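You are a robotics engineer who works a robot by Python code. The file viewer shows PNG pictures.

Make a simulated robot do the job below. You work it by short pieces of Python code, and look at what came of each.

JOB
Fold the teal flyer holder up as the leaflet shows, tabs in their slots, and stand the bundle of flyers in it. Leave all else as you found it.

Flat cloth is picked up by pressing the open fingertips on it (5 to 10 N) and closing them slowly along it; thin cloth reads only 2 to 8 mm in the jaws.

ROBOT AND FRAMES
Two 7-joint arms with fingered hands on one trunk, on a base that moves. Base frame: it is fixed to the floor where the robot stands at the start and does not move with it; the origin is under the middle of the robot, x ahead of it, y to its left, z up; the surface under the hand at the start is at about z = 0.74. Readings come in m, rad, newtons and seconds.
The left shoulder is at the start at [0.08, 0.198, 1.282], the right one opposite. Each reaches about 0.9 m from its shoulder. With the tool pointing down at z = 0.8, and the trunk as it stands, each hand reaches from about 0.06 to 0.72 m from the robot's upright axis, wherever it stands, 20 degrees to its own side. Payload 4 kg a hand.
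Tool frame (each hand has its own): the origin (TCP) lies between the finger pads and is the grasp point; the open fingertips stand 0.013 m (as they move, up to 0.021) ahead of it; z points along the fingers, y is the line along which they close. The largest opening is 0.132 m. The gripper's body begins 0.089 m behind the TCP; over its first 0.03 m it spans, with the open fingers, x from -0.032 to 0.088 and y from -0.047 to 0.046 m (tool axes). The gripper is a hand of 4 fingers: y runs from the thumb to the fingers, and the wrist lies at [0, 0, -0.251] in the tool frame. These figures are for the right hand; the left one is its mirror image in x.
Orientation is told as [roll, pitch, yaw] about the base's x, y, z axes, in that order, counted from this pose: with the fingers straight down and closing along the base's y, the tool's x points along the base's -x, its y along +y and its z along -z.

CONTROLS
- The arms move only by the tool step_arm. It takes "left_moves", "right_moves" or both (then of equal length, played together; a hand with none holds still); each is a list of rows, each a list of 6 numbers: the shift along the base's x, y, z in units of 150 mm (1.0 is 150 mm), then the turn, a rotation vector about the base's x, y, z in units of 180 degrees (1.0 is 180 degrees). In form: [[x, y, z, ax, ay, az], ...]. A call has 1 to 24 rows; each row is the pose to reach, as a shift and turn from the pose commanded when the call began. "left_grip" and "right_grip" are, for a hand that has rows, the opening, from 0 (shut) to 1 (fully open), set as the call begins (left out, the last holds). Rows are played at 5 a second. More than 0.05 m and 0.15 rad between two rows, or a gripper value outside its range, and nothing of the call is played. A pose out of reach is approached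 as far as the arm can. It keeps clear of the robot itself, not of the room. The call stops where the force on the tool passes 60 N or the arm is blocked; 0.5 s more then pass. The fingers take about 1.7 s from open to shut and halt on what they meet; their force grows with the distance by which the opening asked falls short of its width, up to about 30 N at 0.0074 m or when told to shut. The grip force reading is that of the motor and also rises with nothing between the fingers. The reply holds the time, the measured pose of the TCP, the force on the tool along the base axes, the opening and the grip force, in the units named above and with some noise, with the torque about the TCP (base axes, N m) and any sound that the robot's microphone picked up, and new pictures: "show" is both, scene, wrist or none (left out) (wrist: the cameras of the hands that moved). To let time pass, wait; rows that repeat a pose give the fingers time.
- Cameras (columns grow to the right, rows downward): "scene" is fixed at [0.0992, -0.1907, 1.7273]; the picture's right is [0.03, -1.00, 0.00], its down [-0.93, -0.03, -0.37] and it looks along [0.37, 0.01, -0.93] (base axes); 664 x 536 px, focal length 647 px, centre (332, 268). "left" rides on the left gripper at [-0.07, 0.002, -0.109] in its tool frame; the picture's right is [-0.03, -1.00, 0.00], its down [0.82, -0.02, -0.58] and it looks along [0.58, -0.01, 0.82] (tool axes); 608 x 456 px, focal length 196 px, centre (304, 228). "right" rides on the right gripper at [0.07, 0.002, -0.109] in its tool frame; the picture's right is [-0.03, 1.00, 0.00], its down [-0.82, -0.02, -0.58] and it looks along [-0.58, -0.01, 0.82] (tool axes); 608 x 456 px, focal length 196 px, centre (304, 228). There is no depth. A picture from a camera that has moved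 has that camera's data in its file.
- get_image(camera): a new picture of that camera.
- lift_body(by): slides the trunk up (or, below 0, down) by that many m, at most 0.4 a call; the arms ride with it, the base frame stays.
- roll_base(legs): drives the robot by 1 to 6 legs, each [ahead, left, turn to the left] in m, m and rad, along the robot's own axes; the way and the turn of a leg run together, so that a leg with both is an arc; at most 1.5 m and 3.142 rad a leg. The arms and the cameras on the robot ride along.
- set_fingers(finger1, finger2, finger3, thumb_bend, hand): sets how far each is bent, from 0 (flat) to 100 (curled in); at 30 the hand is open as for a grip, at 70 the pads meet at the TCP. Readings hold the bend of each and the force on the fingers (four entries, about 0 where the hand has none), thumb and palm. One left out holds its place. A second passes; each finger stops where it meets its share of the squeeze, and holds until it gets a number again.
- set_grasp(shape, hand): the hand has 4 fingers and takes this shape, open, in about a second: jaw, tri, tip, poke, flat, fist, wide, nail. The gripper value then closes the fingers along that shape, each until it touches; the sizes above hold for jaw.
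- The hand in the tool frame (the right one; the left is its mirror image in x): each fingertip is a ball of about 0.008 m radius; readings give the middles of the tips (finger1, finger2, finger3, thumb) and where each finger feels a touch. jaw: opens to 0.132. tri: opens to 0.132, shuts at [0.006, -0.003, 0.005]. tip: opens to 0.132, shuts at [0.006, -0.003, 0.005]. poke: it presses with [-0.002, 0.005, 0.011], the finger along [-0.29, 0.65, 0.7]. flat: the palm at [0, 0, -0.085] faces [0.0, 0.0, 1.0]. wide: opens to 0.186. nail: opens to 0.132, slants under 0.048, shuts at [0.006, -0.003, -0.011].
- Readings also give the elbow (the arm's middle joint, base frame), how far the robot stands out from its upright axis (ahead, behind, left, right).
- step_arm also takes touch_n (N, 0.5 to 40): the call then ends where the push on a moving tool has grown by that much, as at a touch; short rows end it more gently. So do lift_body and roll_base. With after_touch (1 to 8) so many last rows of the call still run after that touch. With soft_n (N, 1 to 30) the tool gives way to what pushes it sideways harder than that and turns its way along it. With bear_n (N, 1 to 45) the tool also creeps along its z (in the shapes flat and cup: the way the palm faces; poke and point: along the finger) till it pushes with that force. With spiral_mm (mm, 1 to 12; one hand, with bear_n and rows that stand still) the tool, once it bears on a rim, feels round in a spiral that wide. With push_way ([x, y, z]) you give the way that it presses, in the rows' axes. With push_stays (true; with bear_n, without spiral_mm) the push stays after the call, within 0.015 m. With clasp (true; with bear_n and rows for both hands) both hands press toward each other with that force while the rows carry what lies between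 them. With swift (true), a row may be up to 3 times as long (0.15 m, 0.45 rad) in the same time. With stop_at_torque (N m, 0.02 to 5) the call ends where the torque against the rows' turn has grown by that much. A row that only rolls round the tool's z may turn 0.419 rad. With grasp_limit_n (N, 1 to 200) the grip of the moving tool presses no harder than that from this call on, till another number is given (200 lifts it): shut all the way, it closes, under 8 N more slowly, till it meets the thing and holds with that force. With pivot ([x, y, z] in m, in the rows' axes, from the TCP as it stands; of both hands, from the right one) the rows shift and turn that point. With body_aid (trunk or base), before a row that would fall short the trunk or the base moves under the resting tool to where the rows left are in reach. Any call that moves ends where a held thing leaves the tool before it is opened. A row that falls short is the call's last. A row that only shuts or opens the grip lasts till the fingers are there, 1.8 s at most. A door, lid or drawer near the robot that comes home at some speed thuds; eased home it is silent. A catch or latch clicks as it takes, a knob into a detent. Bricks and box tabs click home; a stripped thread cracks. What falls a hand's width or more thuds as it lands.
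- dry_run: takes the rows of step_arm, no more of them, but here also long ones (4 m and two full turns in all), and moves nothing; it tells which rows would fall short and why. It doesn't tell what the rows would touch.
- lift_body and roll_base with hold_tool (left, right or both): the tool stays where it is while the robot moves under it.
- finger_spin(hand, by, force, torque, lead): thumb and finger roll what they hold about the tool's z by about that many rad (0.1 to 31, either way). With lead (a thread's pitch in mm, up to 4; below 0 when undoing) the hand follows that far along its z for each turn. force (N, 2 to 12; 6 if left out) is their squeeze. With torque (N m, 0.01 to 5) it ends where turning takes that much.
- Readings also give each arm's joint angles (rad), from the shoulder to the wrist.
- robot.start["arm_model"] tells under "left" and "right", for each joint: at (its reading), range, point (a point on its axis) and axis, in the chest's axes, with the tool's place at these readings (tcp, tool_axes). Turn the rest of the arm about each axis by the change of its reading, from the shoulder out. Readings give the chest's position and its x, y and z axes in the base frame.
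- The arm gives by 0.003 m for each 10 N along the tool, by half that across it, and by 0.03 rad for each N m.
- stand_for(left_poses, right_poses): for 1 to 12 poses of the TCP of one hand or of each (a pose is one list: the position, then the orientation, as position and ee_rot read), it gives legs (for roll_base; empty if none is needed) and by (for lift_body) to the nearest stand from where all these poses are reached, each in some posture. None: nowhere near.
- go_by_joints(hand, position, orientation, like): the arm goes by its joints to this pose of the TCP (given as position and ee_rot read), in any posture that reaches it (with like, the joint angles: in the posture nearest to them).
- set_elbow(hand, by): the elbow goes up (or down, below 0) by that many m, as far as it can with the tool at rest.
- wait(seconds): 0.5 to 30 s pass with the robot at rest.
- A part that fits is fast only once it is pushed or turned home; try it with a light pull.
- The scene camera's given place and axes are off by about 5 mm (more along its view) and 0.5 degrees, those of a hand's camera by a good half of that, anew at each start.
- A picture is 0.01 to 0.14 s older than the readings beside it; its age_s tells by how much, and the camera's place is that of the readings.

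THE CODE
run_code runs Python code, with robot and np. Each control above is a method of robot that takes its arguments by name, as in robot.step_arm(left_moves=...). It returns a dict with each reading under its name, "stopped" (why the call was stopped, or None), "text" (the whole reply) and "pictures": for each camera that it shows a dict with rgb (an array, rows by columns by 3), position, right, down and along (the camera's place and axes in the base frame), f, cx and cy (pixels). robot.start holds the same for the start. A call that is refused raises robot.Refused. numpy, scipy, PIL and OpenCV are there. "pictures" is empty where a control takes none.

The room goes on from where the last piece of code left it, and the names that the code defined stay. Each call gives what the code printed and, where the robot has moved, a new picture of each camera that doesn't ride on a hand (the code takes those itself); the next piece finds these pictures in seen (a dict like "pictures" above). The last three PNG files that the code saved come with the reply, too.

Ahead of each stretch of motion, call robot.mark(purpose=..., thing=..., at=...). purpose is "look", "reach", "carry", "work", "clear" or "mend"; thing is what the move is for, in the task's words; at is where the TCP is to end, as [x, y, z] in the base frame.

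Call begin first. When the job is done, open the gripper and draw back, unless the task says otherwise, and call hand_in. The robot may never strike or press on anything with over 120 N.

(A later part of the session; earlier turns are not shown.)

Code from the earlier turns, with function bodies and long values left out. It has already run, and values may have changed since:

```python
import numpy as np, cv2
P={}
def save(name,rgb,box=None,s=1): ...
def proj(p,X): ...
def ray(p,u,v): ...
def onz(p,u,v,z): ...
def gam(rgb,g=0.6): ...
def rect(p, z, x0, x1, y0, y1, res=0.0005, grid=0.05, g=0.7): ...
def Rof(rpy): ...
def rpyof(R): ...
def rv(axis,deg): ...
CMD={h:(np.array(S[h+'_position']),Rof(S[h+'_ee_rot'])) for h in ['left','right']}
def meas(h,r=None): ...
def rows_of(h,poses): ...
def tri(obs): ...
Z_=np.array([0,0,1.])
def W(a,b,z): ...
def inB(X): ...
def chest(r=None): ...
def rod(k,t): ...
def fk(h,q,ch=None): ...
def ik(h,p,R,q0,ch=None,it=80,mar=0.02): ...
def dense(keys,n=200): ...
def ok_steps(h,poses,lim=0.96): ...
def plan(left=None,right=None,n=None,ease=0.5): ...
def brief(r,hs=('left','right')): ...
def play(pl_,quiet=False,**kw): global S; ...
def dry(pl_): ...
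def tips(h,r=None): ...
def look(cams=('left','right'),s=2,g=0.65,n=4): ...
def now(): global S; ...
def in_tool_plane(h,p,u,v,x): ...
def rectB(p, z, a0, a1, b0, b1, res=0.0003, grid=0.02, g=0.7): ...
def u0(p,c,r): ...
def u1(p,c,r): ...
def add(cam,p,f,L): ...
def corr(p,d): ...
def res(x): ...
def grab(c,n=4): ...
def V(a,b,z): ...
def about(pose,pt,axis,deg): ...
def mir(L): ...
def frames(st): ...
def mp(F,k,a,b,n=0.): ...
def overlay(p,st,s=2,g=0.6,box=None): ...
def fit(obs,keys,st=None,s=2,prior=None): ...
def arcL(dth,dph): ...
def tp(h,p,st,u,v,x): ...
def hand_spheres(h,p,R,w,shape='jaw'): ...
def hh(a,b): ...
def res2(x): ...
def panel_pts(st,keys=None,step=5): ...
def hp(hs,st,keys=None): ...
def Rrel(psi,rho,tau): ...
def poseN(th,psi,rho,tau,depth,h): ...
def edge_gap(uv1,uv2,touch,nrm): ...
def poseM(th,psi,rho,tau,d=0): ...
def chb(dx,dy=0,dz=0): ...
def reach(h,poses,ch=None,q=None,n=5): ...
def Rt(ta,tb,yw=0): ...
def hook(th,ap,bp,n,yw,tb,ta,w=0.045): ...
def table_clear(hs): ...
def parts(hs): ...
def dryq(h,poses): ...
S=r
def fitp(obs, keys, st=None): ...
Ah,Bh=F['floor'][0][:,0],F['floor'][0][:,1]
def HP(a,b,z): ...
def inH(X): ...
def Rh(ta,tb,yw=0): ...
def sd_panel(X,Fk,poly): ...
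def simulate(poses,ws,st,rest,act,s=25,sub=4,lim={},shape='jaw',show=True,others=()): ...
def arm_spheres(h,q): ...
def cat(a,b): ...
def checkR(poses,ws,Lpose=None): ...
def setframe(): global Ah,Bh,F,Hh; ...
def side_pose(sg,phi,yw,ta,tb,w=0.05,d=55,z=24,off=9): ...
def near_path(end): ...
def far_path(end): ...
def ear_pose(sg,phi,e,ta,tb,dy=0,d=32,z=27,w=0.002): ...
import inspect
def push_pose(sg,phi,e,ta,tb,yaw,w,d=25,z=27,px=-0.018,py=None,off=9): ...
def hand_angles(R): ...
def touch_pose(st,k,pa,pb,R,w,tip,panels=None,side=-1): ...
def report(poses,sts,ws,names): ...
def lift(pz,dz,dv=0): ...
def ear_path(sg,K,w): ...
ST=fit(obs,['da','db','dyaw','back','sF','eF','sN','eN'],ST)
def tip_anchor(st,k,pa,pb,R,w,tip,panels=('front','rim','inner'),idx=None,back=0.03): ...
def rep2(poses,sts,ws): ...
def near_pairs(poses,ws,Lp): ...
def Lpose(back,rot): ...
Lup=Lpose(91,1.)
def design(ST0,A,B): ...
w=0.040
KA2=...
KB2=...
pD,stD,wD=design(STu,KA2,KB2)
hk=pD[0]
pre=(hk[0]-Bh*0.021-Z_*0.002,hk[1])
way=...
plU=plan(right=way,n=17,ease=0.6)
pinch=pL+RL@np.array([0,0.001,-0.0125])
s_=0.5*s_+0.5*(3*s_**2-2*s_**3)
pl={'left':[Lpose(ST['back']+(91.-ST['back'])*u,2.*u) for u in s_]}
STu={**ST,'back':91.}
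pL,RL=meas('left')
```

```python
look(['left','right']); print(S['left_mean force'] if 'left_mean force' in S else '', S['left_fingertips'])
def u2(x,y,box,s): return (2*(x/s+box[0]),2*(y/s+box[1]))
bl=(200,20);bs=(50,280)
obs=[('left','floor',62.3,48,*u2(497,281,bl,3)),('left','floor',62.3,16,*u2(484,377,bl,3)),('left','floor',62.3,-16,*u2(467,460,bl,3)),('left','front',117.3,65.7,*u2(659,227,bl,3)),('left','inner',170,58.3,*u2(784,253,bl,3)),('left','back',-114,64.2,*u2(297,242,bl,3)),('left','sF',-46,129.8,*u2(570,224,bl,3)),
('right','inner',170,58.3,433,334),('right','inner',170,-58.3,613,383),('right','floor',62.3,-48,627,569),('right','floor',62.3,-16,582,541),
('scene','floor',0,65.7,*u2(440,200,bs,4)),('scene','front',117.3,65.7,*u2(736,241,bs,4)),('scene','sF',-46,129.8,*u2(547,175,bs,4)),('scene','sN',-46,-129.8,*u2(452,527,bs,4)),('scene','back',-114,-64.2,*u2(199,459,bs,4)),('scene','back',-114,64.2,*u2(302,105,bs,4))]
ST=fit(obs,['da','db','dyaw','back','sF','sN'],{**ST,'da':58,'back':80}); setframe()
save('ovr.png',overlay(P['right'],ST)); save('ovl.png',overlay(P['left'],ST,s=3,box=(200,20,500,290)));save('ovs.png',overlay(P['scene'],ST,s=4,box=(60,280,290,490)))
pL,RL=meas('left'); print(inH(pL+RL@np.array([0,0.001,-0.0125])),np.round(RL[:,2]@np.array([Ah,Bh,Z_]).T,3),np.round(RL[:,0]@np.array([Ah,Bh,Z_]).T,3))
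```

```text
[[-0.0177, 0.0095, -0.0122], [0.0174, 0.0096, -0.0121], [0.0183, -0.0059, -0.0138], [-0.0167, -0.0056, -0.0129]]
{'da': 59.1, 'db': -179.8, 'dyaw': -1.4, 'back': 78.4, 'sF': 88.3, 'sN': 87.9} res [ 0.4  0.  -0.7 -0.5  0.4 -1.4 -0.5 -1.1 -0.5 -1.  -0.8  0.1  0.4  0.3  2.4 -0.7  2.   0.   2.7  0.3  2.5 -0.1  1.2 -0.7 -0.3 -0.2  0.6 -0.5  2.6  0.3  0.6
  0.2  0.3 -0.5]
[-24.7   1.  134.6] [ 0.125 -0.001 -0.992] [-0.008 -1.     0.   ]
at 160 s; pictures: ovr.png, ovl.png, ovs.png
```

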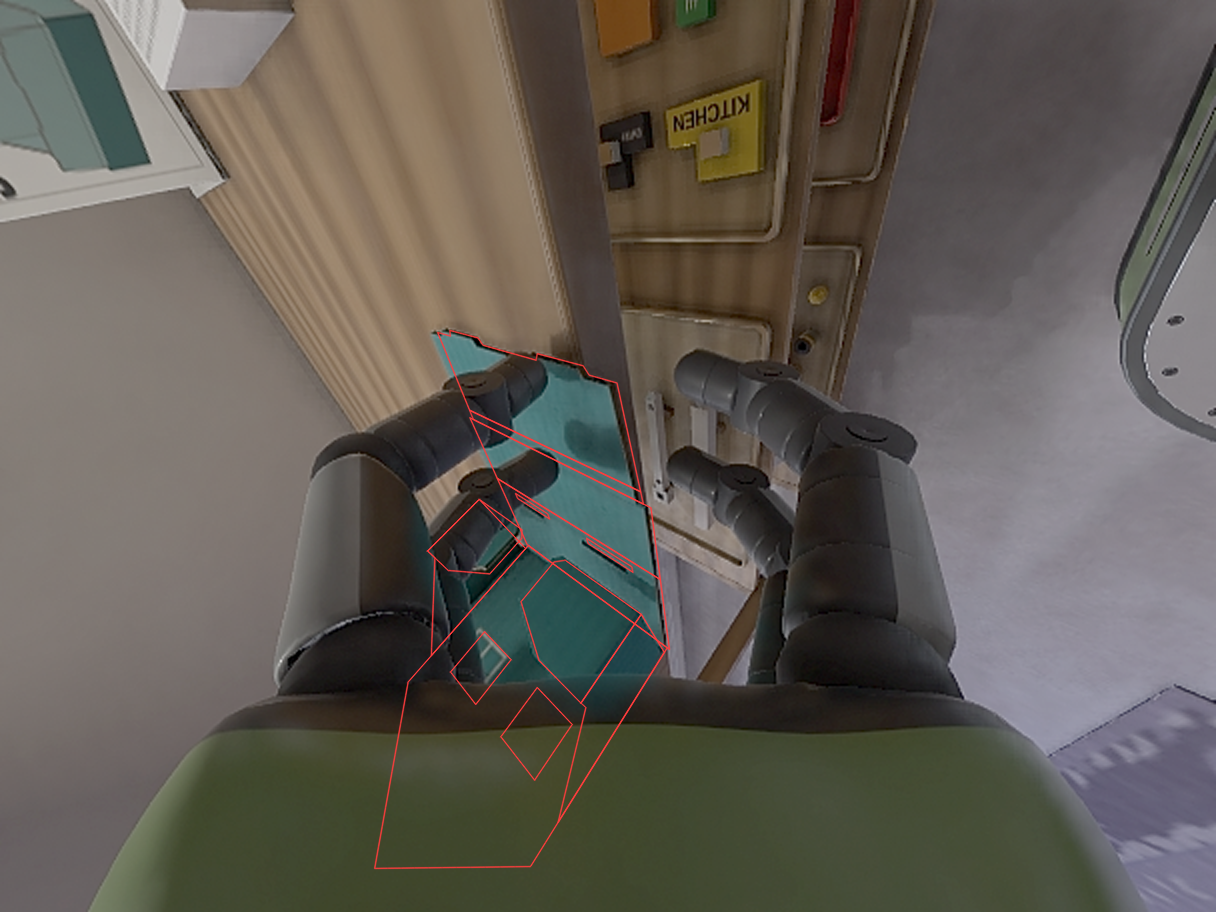

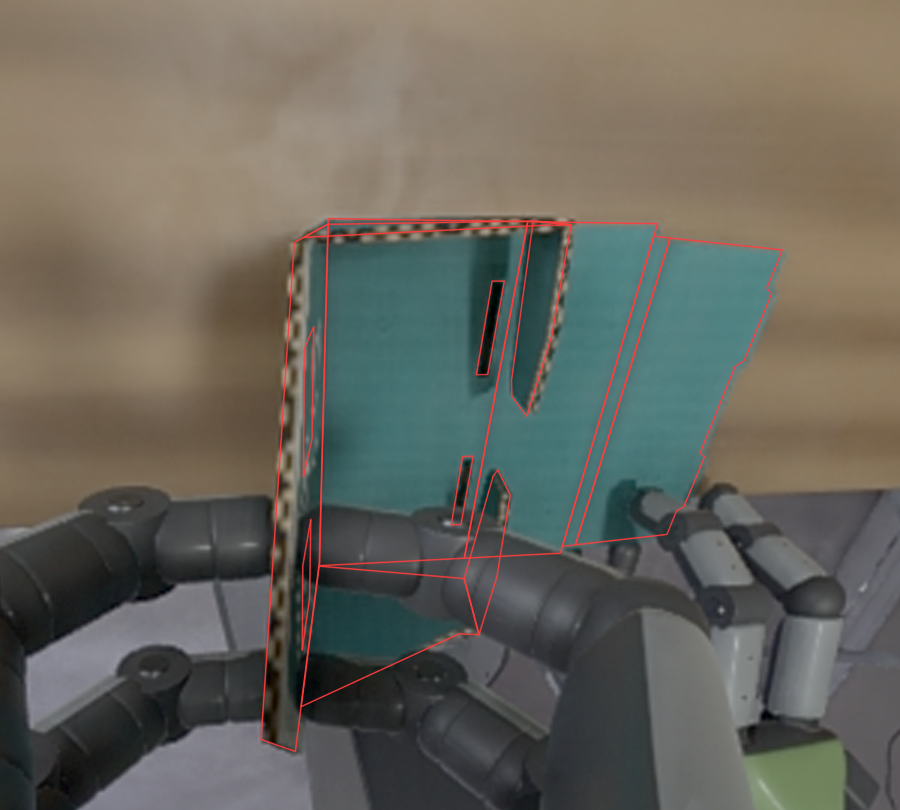

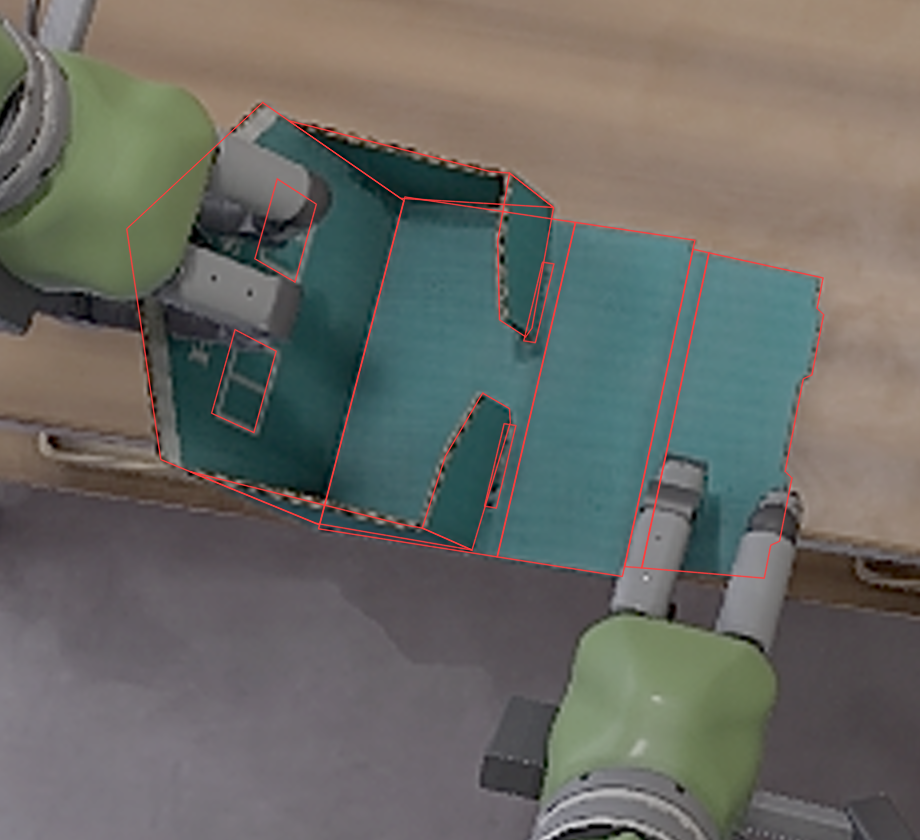

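```python
pL,RL=meas('left'); pinch=pL+RL@np.array([0,0.001,-0.0125]); CMD['left']=meas('left')
s_=np.arange(1,10)/9; s_=0.4*s_+0.6*(3*s_**2-2*s_**3)
rows=[CMD['left']]*3
for u in s_:
    p,R=Lpose(ST['back']+12.0*u,8.5*u); pn=p+R@np.array([0,0.001,-0.0125]); p=p-Z_*0.7*(pn[2]-pinch[2]); rows.append((p,R))
print(inH(rows[-1][0]))
robot.mark(purpose='mend',thing='back of the teal flyer holder',at=list(map(float,rows[-1][0])))
r=play({'left':rows},bear_n=12,push_stays=True)
look(['left','right']); P['scene']=grab('scene',4)
STu={**ST,'back':91.}
save('ovr.png',overlay(P['right'],STu)); save('ovl.png',overlay(P['left'],STu,s=3,box=(200,20,500,290)));save('ovs.png',overlay(P['scene'],STu,s=4,box=(60,280,290,490)))
pL,RL=meas('left'); print(inH(pL+RL@np.array([0,0.001,-0.0125])),np.round(RL[:,2]@np.array([Ah,Bh,Z_]).T,3))
```

```text
[  4.3   1.  122.7]
t 162.3 stopped None
left abz [  62.7 -178.7  123.7] err [0. 0. 0.] dR 0.000 F [-3.1 -0.3 10.2] w 0.0023 ff [18.8, 23.8, 17.8, 0.0, 22.0, 0.0] q [-0.26 -0.34  1.26  0.99  2.17  2.45 -2.4 ]
right abz [ 208.7 -241.1    4.3] err [-0.2 -1.7 -1.3] dR 0.006 F [ 0.4 -0.1 -1. ] w 0.0409 ff [0.1, 0.1, 0.0, 0.0, 0.0, 0.0] q [-0.86 -0.54  0.31  1.81  2.15  1.35  0.84]
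  > left_still pressing with: 12
  > left_touch: [[-0.0182, 0.0029, -0.007], [0.0183, 0.0028, -0.0069], [0.02, -0.0004, -0.0077], [-0.0128, 0.0001, -0.0081]]
  > left joints allow a turn about the tool's z of: [0.698, -5.76]
[  2.8   1.1 136.2] [-0.023  0.007 -1.   ]
at 162 s; pictures: scene, ovr.png, ovl.png, ovs.png
```

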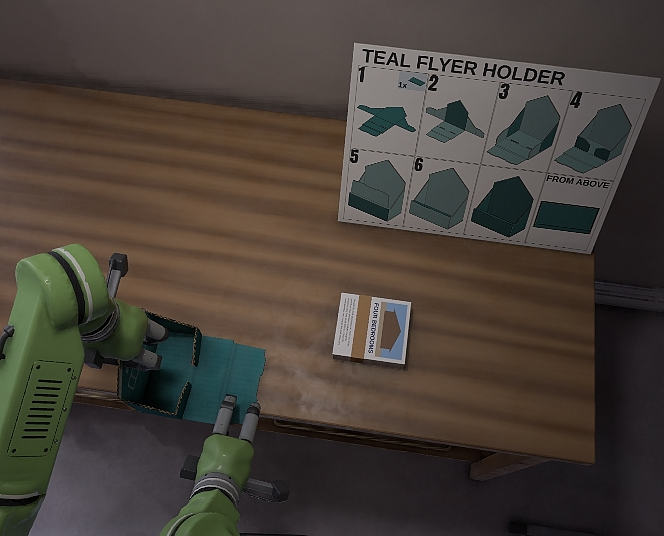

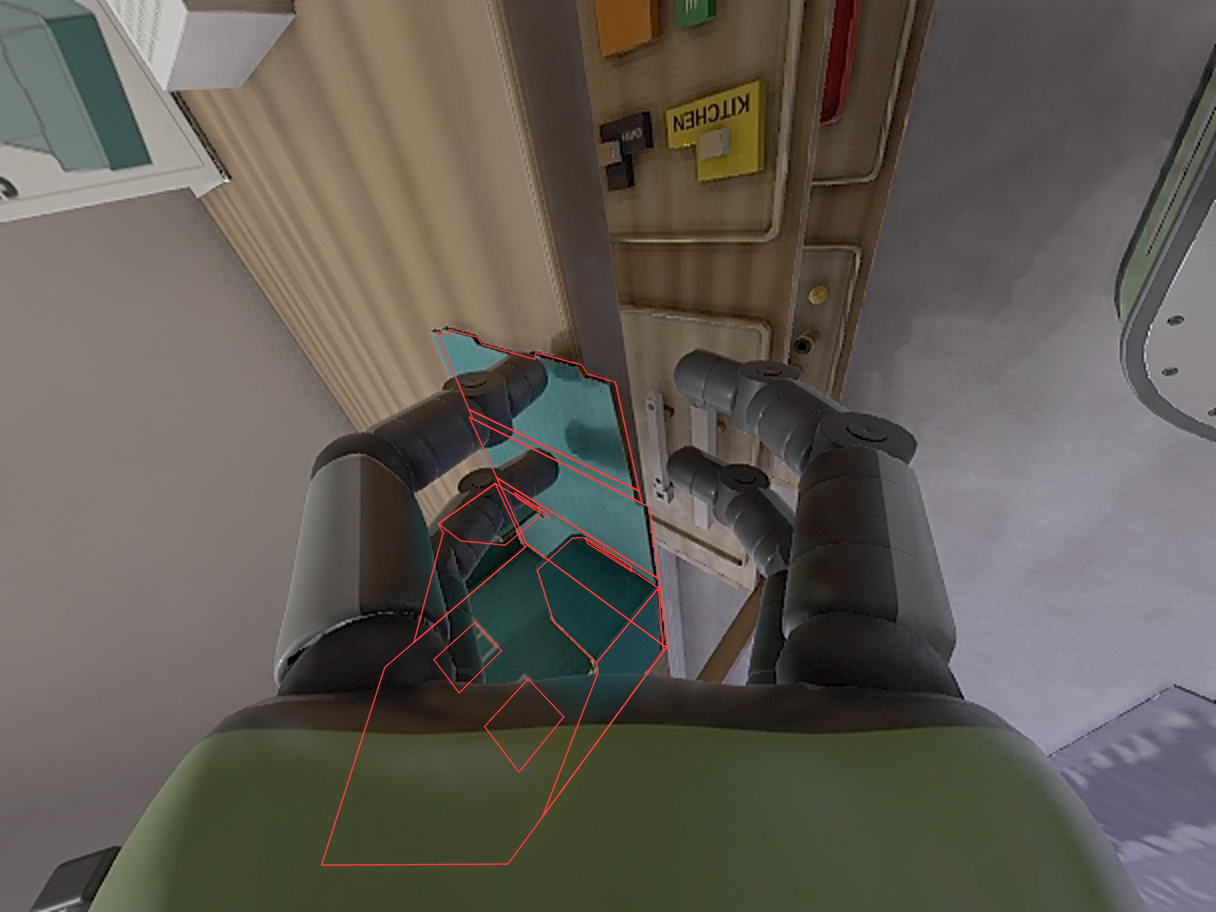

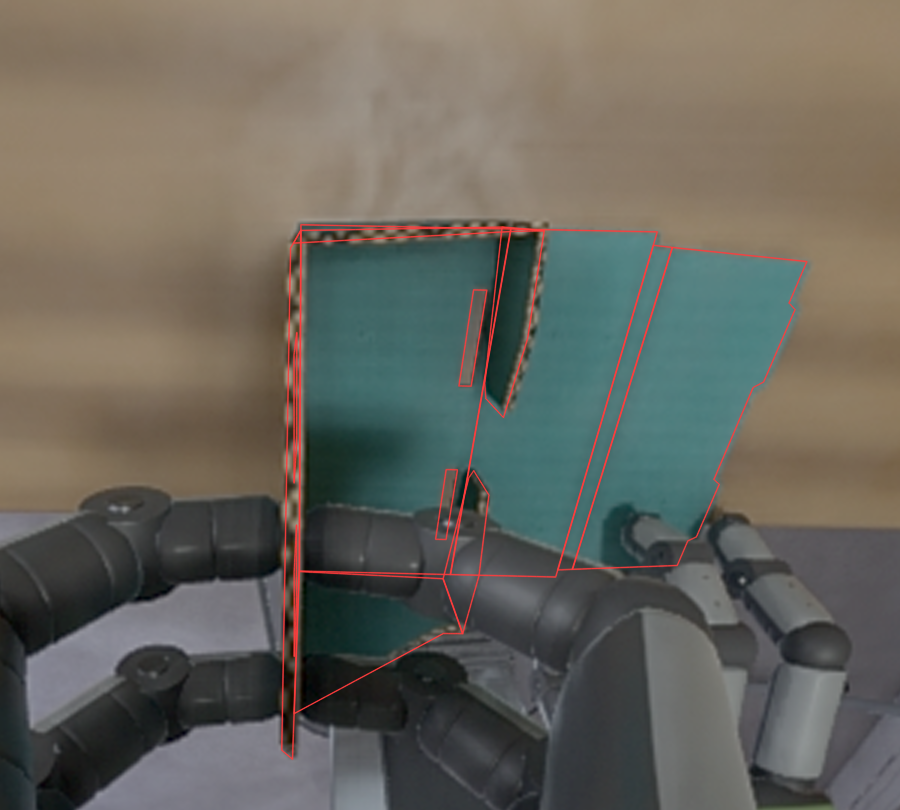

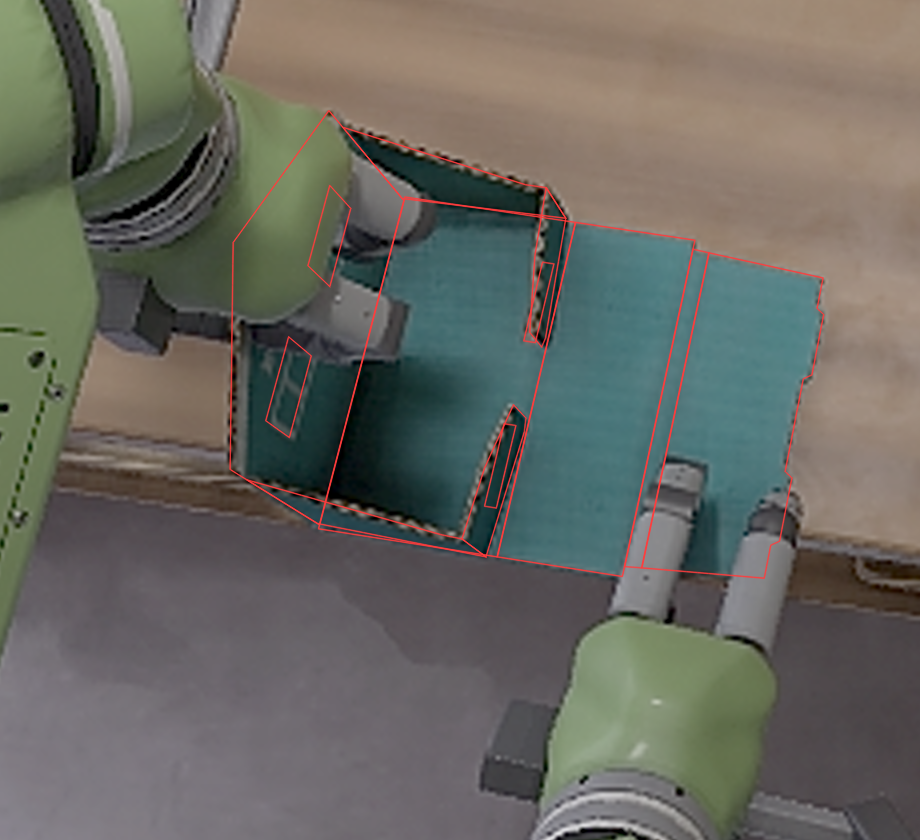

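```python
ST.update(back=91.,da=59.4); setframe()
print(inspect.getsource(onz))
for uv in [(497,0),(540,200),(560,290)]: print('edge',inH(onz(P['right'],np.array(uv)/2,0.7397)))
print('model edge at a=160', inH(W(0.22,-0.2185-0.025*0.22,0)))
w=0.040
KA2=[(0,159,-53,5,42,86,w),(14,159,-53,8,42,84,w),(30,158,-51,14,42,74,w),(50,156,-45,23,42,58,w),(70,155,-34,31,42,42,w),(88,157,-18,37,43,31,w)]
KB2=[(25,5,149,-31,40,45,20,w),(45,15,149,-29,40,45,12,w),(62,28,149,-25,36,43,5,w),(76,44,149,-21,30,40,-2,0.038),(86,62,149,-19,25,38,-7,0.026),(90,78,149,-18,22,36,-10,0.016),(90,90,149,-18,21,35,-11,0.009)]
STu={**ST,'sF':88.,'eF':91.,'eN':91.}
pD,stD,wD=design(STu,KA2,KB2); rep2(pD,stD,wD); near_pairs(pD,wD,meas('left'))
```

```text
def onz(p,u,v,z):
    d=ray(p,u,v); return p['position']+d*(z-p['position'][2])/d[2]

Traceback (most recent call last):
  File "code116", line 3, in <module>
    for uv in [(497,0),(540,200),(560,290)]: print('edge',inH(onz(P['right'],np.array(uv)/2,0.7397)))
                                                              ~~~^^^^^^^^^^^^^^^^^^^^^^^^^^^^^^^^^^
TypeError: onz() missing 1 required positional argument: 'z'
at 162 s; pictures: none, as the robot has not moved
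```

```python
for uv in [(495,0),(536,200),(558,290)]: print('edge',inH(onz(P['right'],uv[0]/2,uv[1]/2,0.7397)))
print('model edge', inH(W(0.22,-0.2185-0.025*0.22,0)))
w=0.040
KA2=[(0,159,-53,5,42,86,w),(14,159,-53,8,42,84,w),(30,158,-51,14,42,74,w),(50,156,-45,23,42,58,w),(70,155,-34,31,42,42,w),(88,157,-18,37,43,31,w)]
KB2=[(25,5,149,-31,40,45,20,w),(45,15,149,-29,40,45,12,w),(62,28,149,-25,36,43,5,w),(76,44,149,-21,30,40,-2,0.038),(86,62,149,-19,25,38,-7,0.026),(90,78,149,-18,22,36,-10,0.016),(90,90,149,-18,21,35,-11,0.009)]
STu={**ST,'sF':88.,'eF':91.,'eN':91.}
pD,stD,wD=design(STu,KA2,KB2); rep2(pD,stD,wD); near_pairs(pD,wD,meas('left'))
```

```text
edge [255.  -40.3  -0.3]
edge [219.4 -38.6  -0.3]
edge [196.1 -39.2  -0.3]
model edge [161.6 -40.4   0. ]
(0, 0, 0) [180.7 -36.5   8. ] f2 0i#11(158,-63,-9) f3 15i#13(166,-11,24) f1 19i#11(194,-65,-13) th 26i#13(201,-13,19) {} tab 4.6
(14, 0, 0) [182.9 -37.   28.4] f2 0i#11(159,-63,-9) f3 12i#13(178,-11,19) f1 24i#11(192,-66,-24) th 29i#13(210,-14,4) {} tab 7.7
(30, 0, 0) [181.7 -38.   45.2] f2 0i#11(159,-61,-10) f3 14i#13(194,-10,1) f1 31i#10(180,-74,-36) th 41i#13(214,-18,-27) {} tab 18.0
(50, 0, 0) [171.5 -37.8  56.4] f2 0i#9(162,-65,-9) f3 35i#13(195,-9,-36) f1 36i#9(158,-79,-42) th 63i#13(191,-23,-69) {} tab 29.6
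(70, 0, 0) [147.6 -33.4  64.6] f2 0i#8(171,-59,-11) f3 55i#13(171,-6,-63) f1 23i#9(143,-73,-31) th 75i#13(149,-26,-84) {} tab 39.9
(88, 0, 0) [114.4 -22.1  70.5] f2 0i#9(171,-36,-11) f3 55i#13(145,3,-64) f1 3i#9(143,-58,-14) th 59r#13(117,-19,-67) {'eN': 17} tab 39.3
(90, 25, 5) [ 91.4 -15.8  85.3] f2 18i#13(168,-7,-27) f3 49i#13(123,6,-57) f1 0i#13(149,-31,-8) th 33f#13(126,-17,-41) {} tab 50.1
(90, 45, 15) [ 78.3 -16.   74.2] f2 26i#13(152,-4,-34) f3 32f#13(137,4,-35) f1 0i#13(149,-28,-9) th 16f#13(113,-20,-25) {} tab 37.4
(90, 62, 28) [ 69.9 -13.5  59.8] f2 22i#13(137,1,-30) f3 19r#13(94,4,-16) f1 0i#13(149,-24,-8) th 7f#13(99,-21,-16) {'sN': 14, 'eN': 9} tab 23.3
(90, 76, 44) [ 67.9 -11.2  44.8] f2 10i#13(128,6,-19) f3 17f#13(105,5,-26) f1 0i#13(149,-20,-8) th 5f#13(86,-22,-13) {'sN': 10, 'eN': 7, 'floor': 13} tab 10.0
(90, 86, 62) [ 66.9 -10.   36.1] f2 0i#13(126,9,-8) f3 12f#13(99,5,-20) f1 2i#13(148,-18,-10) th -1f#13(81,-23,-7) {'sN': 8, 'eN': 1, 'eF': 15, 'floor': 5} tab 5.5
(90, 90, 78) [61.2 -8.8 33.1] f2 0i#13(129,10,-9) f3 2f#13(98,6,-11) f1 10i#13(149,-18,-18) th -7f#12(83,-25,-2) {'sN': 8, 'eN': -9, 'eF': 6, 'floor': 4} tab 5.8
(90, 90, 90) [59.4 -8.3 30.2] f2 0i#13(132,10,-8) f3 -2f#13(97,7,-6) f1 14i#13(149,-17,-22) th -8i#13(160,-21,0) {'back': 19, 'sN': 7, 'eN': -9, 'eF': 2, 'floor': 3} tab 4.8
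126 84 77 [ 197.  -204.7  194.1] [ -18.5 -194.5  306.3] 2.28 0
129 56 47 [184.5 -86.2 126.2] [ 46.3 -17.6 174.6] 2.34 0
134 74 47 [ 168.7 -129.2  171.8] [ 46.3 -17.6 174.6] 2.48 0
116 9 51 [136.2 -65.7  66. ] [ 33.6 -17.3 142.9] 2.68 0
82 9 51 [113.2 -53.2  88. ] [ 33.6 -17.3 142.9] 2.81 0
47 9 51 [ 84.5 -36.  102.6] [ 33.6 -17.3 142.9] 2.82 0
18 9 51 [ 66.5 -24.  123.1] [ 33.6 -17.3 142.9] 2.72 0
14 8 51 [ 59.6 -26.  119.8] [ 33.6 -17.3 142.9] 2.66 0
15 6 51 [ 56.6 -30.3 117.3] [ 33.6 -17.3 142.9] 2.64 0
19 5 51 [ 55.  -27.  109.1] [ 33.6 -17.3 142.9] 2.62 0
23 3 51 [ 61.6 -32.2 110.3] [ 33.6 -17.3 142.9] 2.57 0
19 2 51 [ 58.6 -32.6 113.4] [ 33.6 -17.3 142.9] 2.54 0
18 1 51 [ 59.9 -35.6 117. ] [ 33.6 -17.3 142.9] 2.54 0
at 162 s; pictures: none, as the robot has not moved
```

```python
KA2=[(0,159,-52,5,42,86,w),(14,159,-52,8,42,84,w),(30,158,-50,14,42,74,w),(50,156,-45,22,43,58,w),(70,155,-34,30,45,42,w),(88,156,-18,36,45,31,w)]
KB2=[(25,5,149,-31,39,45,22,w),(45,15,149,-29,39,45,17,w),(62,28,149,-25,36,43,14,w),(76,44,149,-21,30,40,13,0.038),(86,62,149,-19,25,38,12,0.026),(90,78,149,-18,22,36,12,0.016),(90,90,149,-18,21,35,12,0.009)]
pD,stD,wD=design(STu,KA2,KB2); rep2(pD[4:],stD[4:],wD[4:]); checkR(pD,wD); print(dryq('right',pD))
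h0=(pD[0][0]-Z_*0.0025,pD[0][1])
robot.mark(purpose='reach',thing='front wall of the teal flyer holder',at=list(map(float,h0[0])))
r=play(plan(right=[(h0[0]-Bh*0.010-Ah*0.006,h0[1]),h0],n=4,ease=0.6),quiet=True)
print(r['right_finger forces'],r['right_contact_force'],inH(meas('right')[0]))
if not r['stopped'] and max(r['right_finger forces'])<3:
    robot.mark(purpose='work',thing='front wall of the teal flyer holder',at=list(map(float,pD[5][0])))
    r=play(plan(right=pD[1:6],n=15,ease=0.5))
look(['left','right'])
save('ovr.png',overlay(P['right'],stD[5]))
```

```text
(70, 0, 0) [148.1 -33.7  65.1] f2 0i#8(170,-60,-11) f3 55i#13(173,-7,-64) f1 23i#9(142,-72,-32) th 76i#13(151,-26,-84) {} tab 40.7
(88, 0, 0) [115.  -22.2  69.9] f2 0i#9(169,-36,-11) f3 56i#13(146,2,-65) f1 3i#9(141,-58,-14) th 60r#13(117,-19,-68) {'eN': 17} tab 39.2
(90, 25, 5) [ 90.9 -15.3  86.8] f2 17i#13(170,-7,-26) f3 50i#13(126,7,-58) f1 0i#13(149,-31,-8) th 35f#13(128,-16,-42) {} tab 52.4
(90, 45, 15) [ 77.5 -14.6  77.2] f2 26i#13(155,-4,-34) f3 34f#13(143,6,-34) f1 0i#13(149,-28,-9) th 18f#13(117,-17,-26) {} tab 41.6
(90, 62, 28) [ 68.6 -10.7  64. ] f2 24i#13(142,0,-33) f3 19r#13(100,10,-22) f1 0i#13(149,-24,-8) th 9f#13(104,-15,-18) {'sN': 12, 'eN': 12} tab 28.9
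(90, 76, 44) [65.3 -6.1 51.1] f2 18i#13(133,5,-27) f3 12f#13(118,15,-21) f1 0i#13(149,-20,-8) th 8f#13(94,-11,-16) {'sN': 6, 'eN': 10, 'eF': 19} tab 18.5
(90, 86, 62) [64.3 -4.8 41.6] f2 10i#13(128,8,-19) f3 5f#13(111,15,-14) f1 0i#13(149,-18,-8) th 3f#13(88,-12,-12) {'sN': 2, 'eN': 5, 'eF': 10, 'floor': 14} tab 12.7
(90, 90, 78) [65.8 -4.  36.9] f2 4i#13(127,10,-12) f3 2f#13(108,15,-10) f1 0i#13(148,-17,-8) th 1f#13(86,-12,-9) {'sN': 2, 'eN': 3, 'eF': 5, 'floor': 11} tab 10.4
(90, 90, 90) [66.8 -4.3 35.4] f2 0i#13(127,10,-9) f3 -1f#13(107,15,-8) f1 0i#13(149,-18,-9) th -1f#13(86,-13,-7) {'sN': 3, 'eN': 1, 'eF': 3, 'floor': 10} tab 10.1
(clear,q5,q7,err) [(126, 2.28, 0.7, 0), (128, 2.35, 0.7, 0), (133, 2.48, 0.8, 0), (116, 2.62, 1.2, 0), (83, 2.68, 1.6, 0), (47, 2.72, 1.9, 0), (16, 2.7, 2.1, 0), (12, 2.64, 2.2, 0), (12, 2.64, 2.2, 0), (15, 2.62, 2.1, 0), (19, 2.57, 2.1, 0), (20, 2.56, 2.0, 0), (21, 2.56, 2.0, 0)]
every row is in reach
[0.0, 0.0, 0.0, 0.0, 0.1, 0.0] [-0.9, 0.2, 0.6] [180.2 -36.1   6.2]
t 167.7 stopped None
left abz [  64.7 -179.   124.4] err [ 2.  -0.3  0.7] dR 0.005 F [-1.4  0.3 12.2] w 0.0016 ff [20.6, 22.0, 19.1, 0.0, 21.8, 0.0] q [-0.27 -0.34  1.26  0.99  2.17  2.45 -2.39]
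right abz [ 173.4 -206.    70. ] err [-0.4 -1.3  0.1] dR 0.007 F [ 1.9 -0.3 -1.1] w 0.041 ff [0.9, 0.7, 0.0, 0.0, 0.1, 0.0] q [-0.59 -0.56  0.22  1.99  2.69  0.84  1.9 ]
  > left_still pressing with: 12
  > left_touch: [[-0.0194, 0.0026, -0.0072], [0.0162, 0.0027, -0.0069], [0.0211, 0.0002, -0.0077], [-0.0186, 0.0005, -0.0081]]
  > right_touch: [[0.0193, 0.0496, -0.0066], [-0.0182, 0.0509, -0.0073], -, -]
  > right joints allow a turn about the tool's z of: [1.047, -4.887]
at 168 s; pictures: scene, left.png, right.png, ovr.png
```

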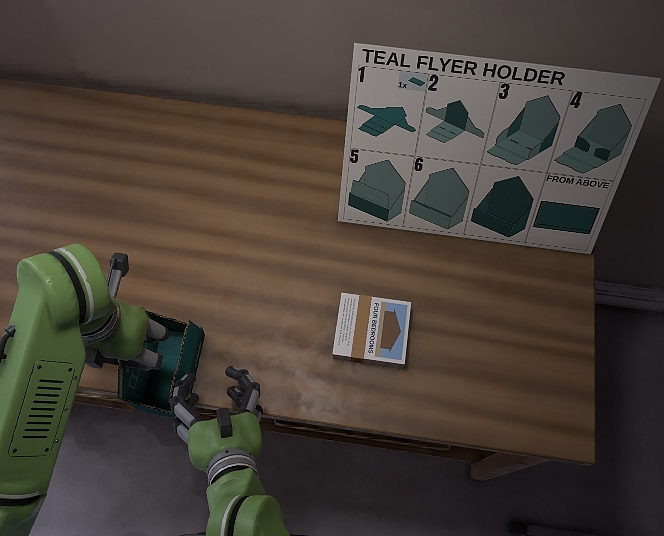

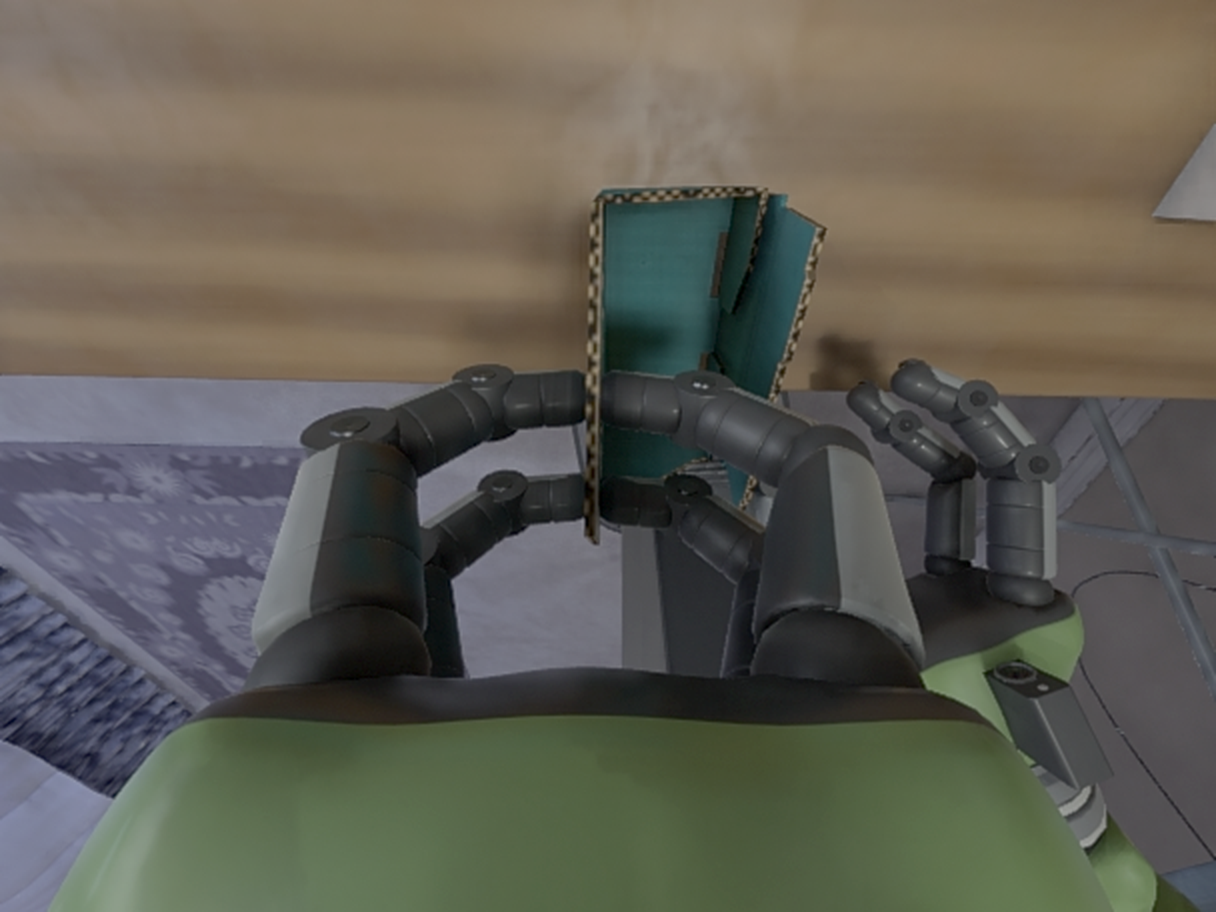

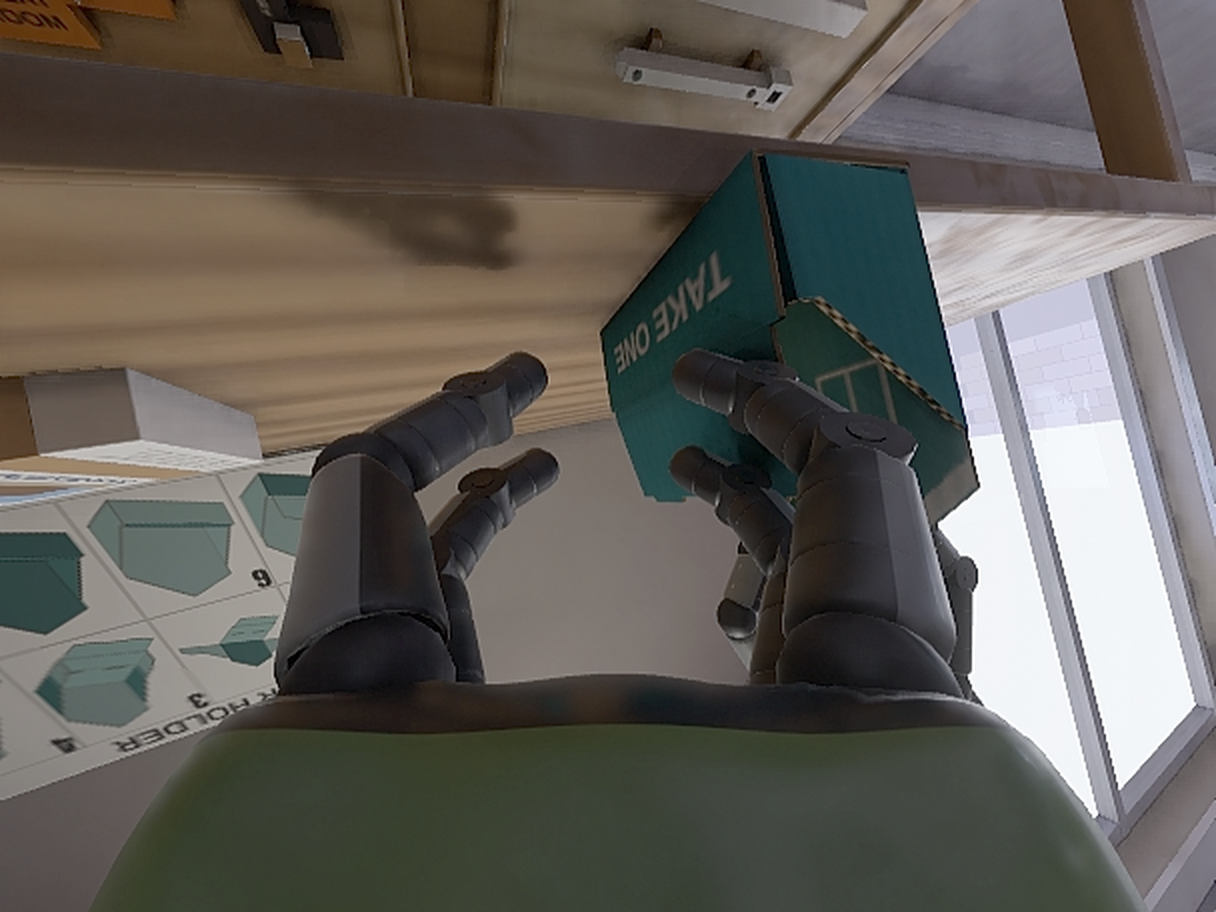

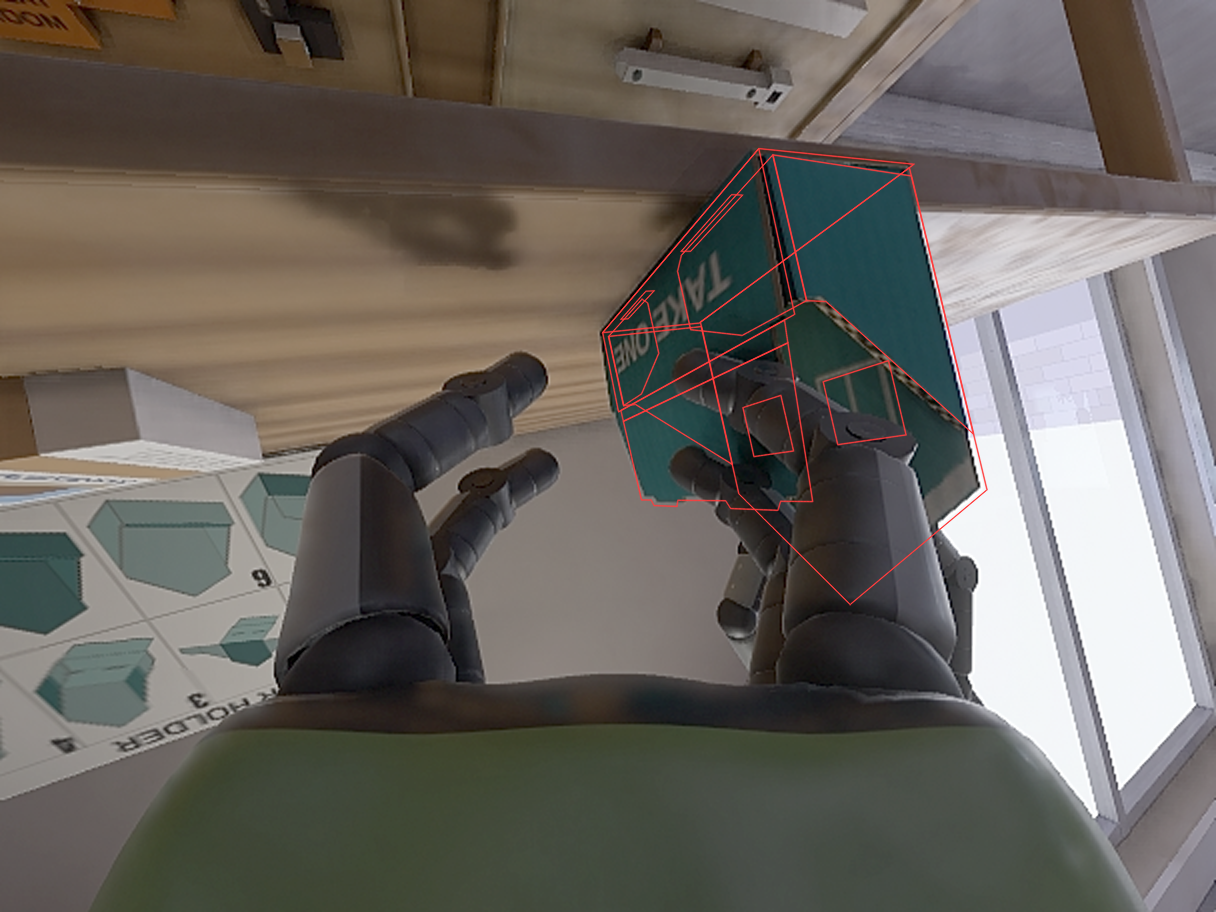

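```python
obs=[('left','front',117.3,65.7,786,196),('left','inner',170,58.3,824,230),('left','sF',-46,129.8,766,190),('left','floor',62.3,48,721,233),('left','floor',62.3,16,713,296),('left','back',-114,64.2,597,200),
('right','front',69.2,-65.7,753,152),('right','front',69.2,65.7,601,332),('right','front',117.3,-65.7,783,318),('right','front',117.3,65.7,611,409),('right','floor',0,-65.7,908,165),('right','back',-114,-64.2,978,488),('right','inner',170,58.3,645,496)]
ST1=fit(obs,['da','db','dyaw','back','pitch','front','rim','sF'],{**STu,'front':85,'rim':6})
save('ovr.png',overlay(P['right'],ST1,s=3,box=(290,60,520,270))); save('ovl.png',overlay(P['left'],ST1,s=4,box=(270,70,450,290)))
```

```text
{'da': 60.0, 'db': -178.6, 'dyaw': -1.3, 'back': 90.7, 'pitch': 0.2, 'front': 85.3, 'rim': 10.6, 'sF': 88.1} res [ 0.3 -1.7  0.2 -1.4  0.4  0.1  1.1 -1.  -0.1 -0.1  0.2  0.5  0.4 -0.4  0.1  0.6 -0.2 -1.2  1.   1.7  0.6  1.   1.8  0.6  0.8  0.5]
at 168 s; pictures: ovr.png, ovl.png
```

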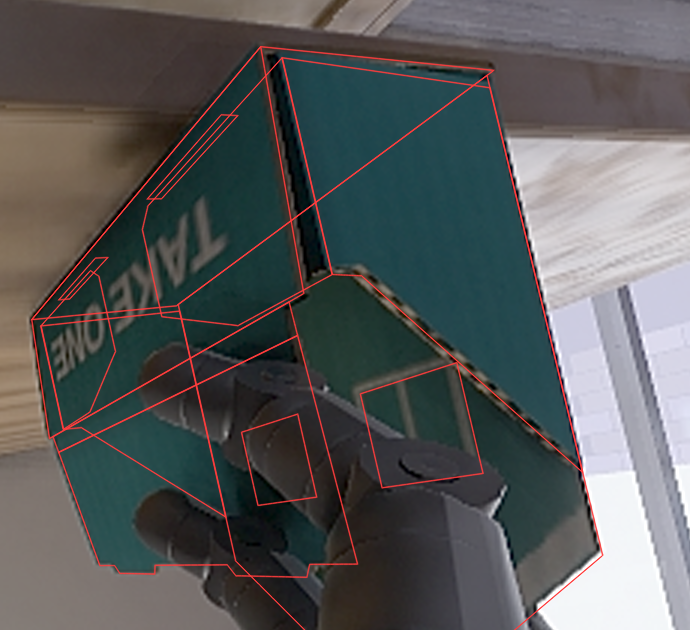

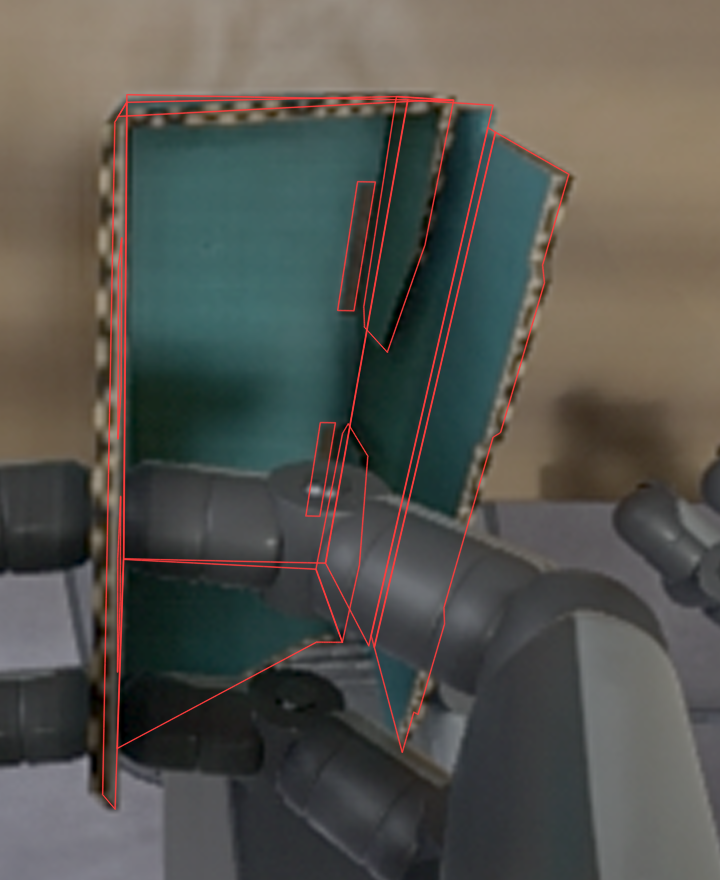

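```python
ST.update(da=60.,db=-178.8,dyaw=-1.3,back=90.7,sF=88.); setframe(); STu={**ST,'eF':91.,'eN':91.}
KB2=[(27,5,149,-31,39,45,23,w),(47,15,150,-28,39,45,17,w),(64,28,151,-24,36,43,14,w),(77,43,151,-19,30,40,13,w),(86,62,151,-17,25,38,12,0.026),(90,78,150,-16,22,36,12,0.016),(90,90,150,-16,21,35,12,0.009)]
pD,stD,wD=design(STu,KA2,KB2); rep2(pD[6:],stD[6:],wD[6:]); checkR(pD[6:],wD[6:])
robot.mark(purpose='work',thing='inner flap of the teal flyer holder',at=list(map(float,pD[-1][0])))
r=play(plan(right=pD[6:10],n=12,ease=0.5))
look(['left','right'])
save('ovr.png',overlay(P['right'],stD[9],s=3,box=(230,100,520,330)))
```

```text
(90, 27, 5) [ 89.6 -15.1  87. ] f2 18i#13(169,-7,-26) f3 49i#13(126,7,-57) f1 0i#13(149,-30,-8) th 34r#13(108,-15,-41) {} tab 52.8
(90, 47, 15) [ 75.8 -13.6  76.8] f2 26i#13(155,-3,-34) f3 32r#13(111,7,-40) f1 0i#13(149,-28,-8) th 16f#13(117,-16,-25) {} tab 41.3
(90, 64, 28) [66.2 -9.7 62.8] f2 24i#13(143,1,-33) f3 16f#13(128,11,-23) f1 0i#13(151,-23,-9) th 7f#13(103,-14,-16) {'sN': 11, 'eN': 9} tab 27.7
(90, 77, 43) [64.5 -4.  49.6] f2 18i#13(135,7,-27) f3 12f#13(116,17,-21) f1 0i#13(151,-18,-9) th 8f#13(92,-9,-16) {'sN': 6, 'eN': 11, 'eF': 18} tab 16.7
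(90, 86, 62) [63.3 -2.8 39.9] f2 10i#13(130,10,-19) f3 4f#13(109,17,-13) f1 0i#13(151,-16,-9) th 2f#13(86,-10,-10) {'sN': 2, 'eN': 5, 'eF': 8, 'floor': 12} tab 11.0
(90, 90, 78) [65.6 -2.  35.9] f2 4i#13(128,12,-12) f3 2f#13(107,17,-10) f1 0i#13(150,-16,-8) th 1f#13(85,-10,-9) {'sN': 4, 'eN': 4, 'eF': 5, 'floor': 10} tab 9.4
(90, 90, 90) [66.8 -2.3 34.4] f2 0i#13(128,12,-9) f3 -1f#13(106,17,-8) f1 0i#13(150,-15,-9) th -1f#13(85,-11,-7) {'sN': 4, 'eN': 2, 'eF': 2, 'floor': 9} tab 9.1
(clear,q5,q7,err) [(14, 2.7, 2.1, 0), (9, 2.65, 2.2, 0), (10, 2.64, 2.2, 0), (13, 2.63, 2.1, 0), (18, 2.58, 2.1, 0), (18, 2.56, 2.0, 0), (19, 2.56, 2.0, 0)]
t 170.6 stopped None
left abz [  64.5 -178.9  124.4] err [ 1.8 -0.2  0.7] dR 0.006 F [ 0.9  0.3 13.3] w 0.0017 ff [20.0, 21.5, 18.5, 0.0, 22.8, 0.0] q [-0.27 -0.34  1.26  0.99  2.17  2.45 -2.4 ]
right abz [ 124.6 -184.    50.6] err [0.2 0.2 1. ] dR 0.009 F [-2.4  0.3  2.4] w 0.0419 ff [2.7, 0.0, 0.0, 0.0, 0.0, 0.1] q [-0.67 -0.38  0.25  1.83  2.62  1.05  2.12]
  > left_still pressing with: 12
  > left_touch: [[-0.0192, 0.0032, -0.0073], [0.018, 0.0033, -0.007], [0.0212, 0.0008, -0.0072], [-0.0183, 0.0002, -0.0078]]
  > right_touch: [[0.0222, 0.0307, 0.0136], -, -, -]
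  > right joints allow a turn about the tool's z of: [0.873, -5.236]
at 171 s; pictures: scene, left.png, right.png, ovr.png
```

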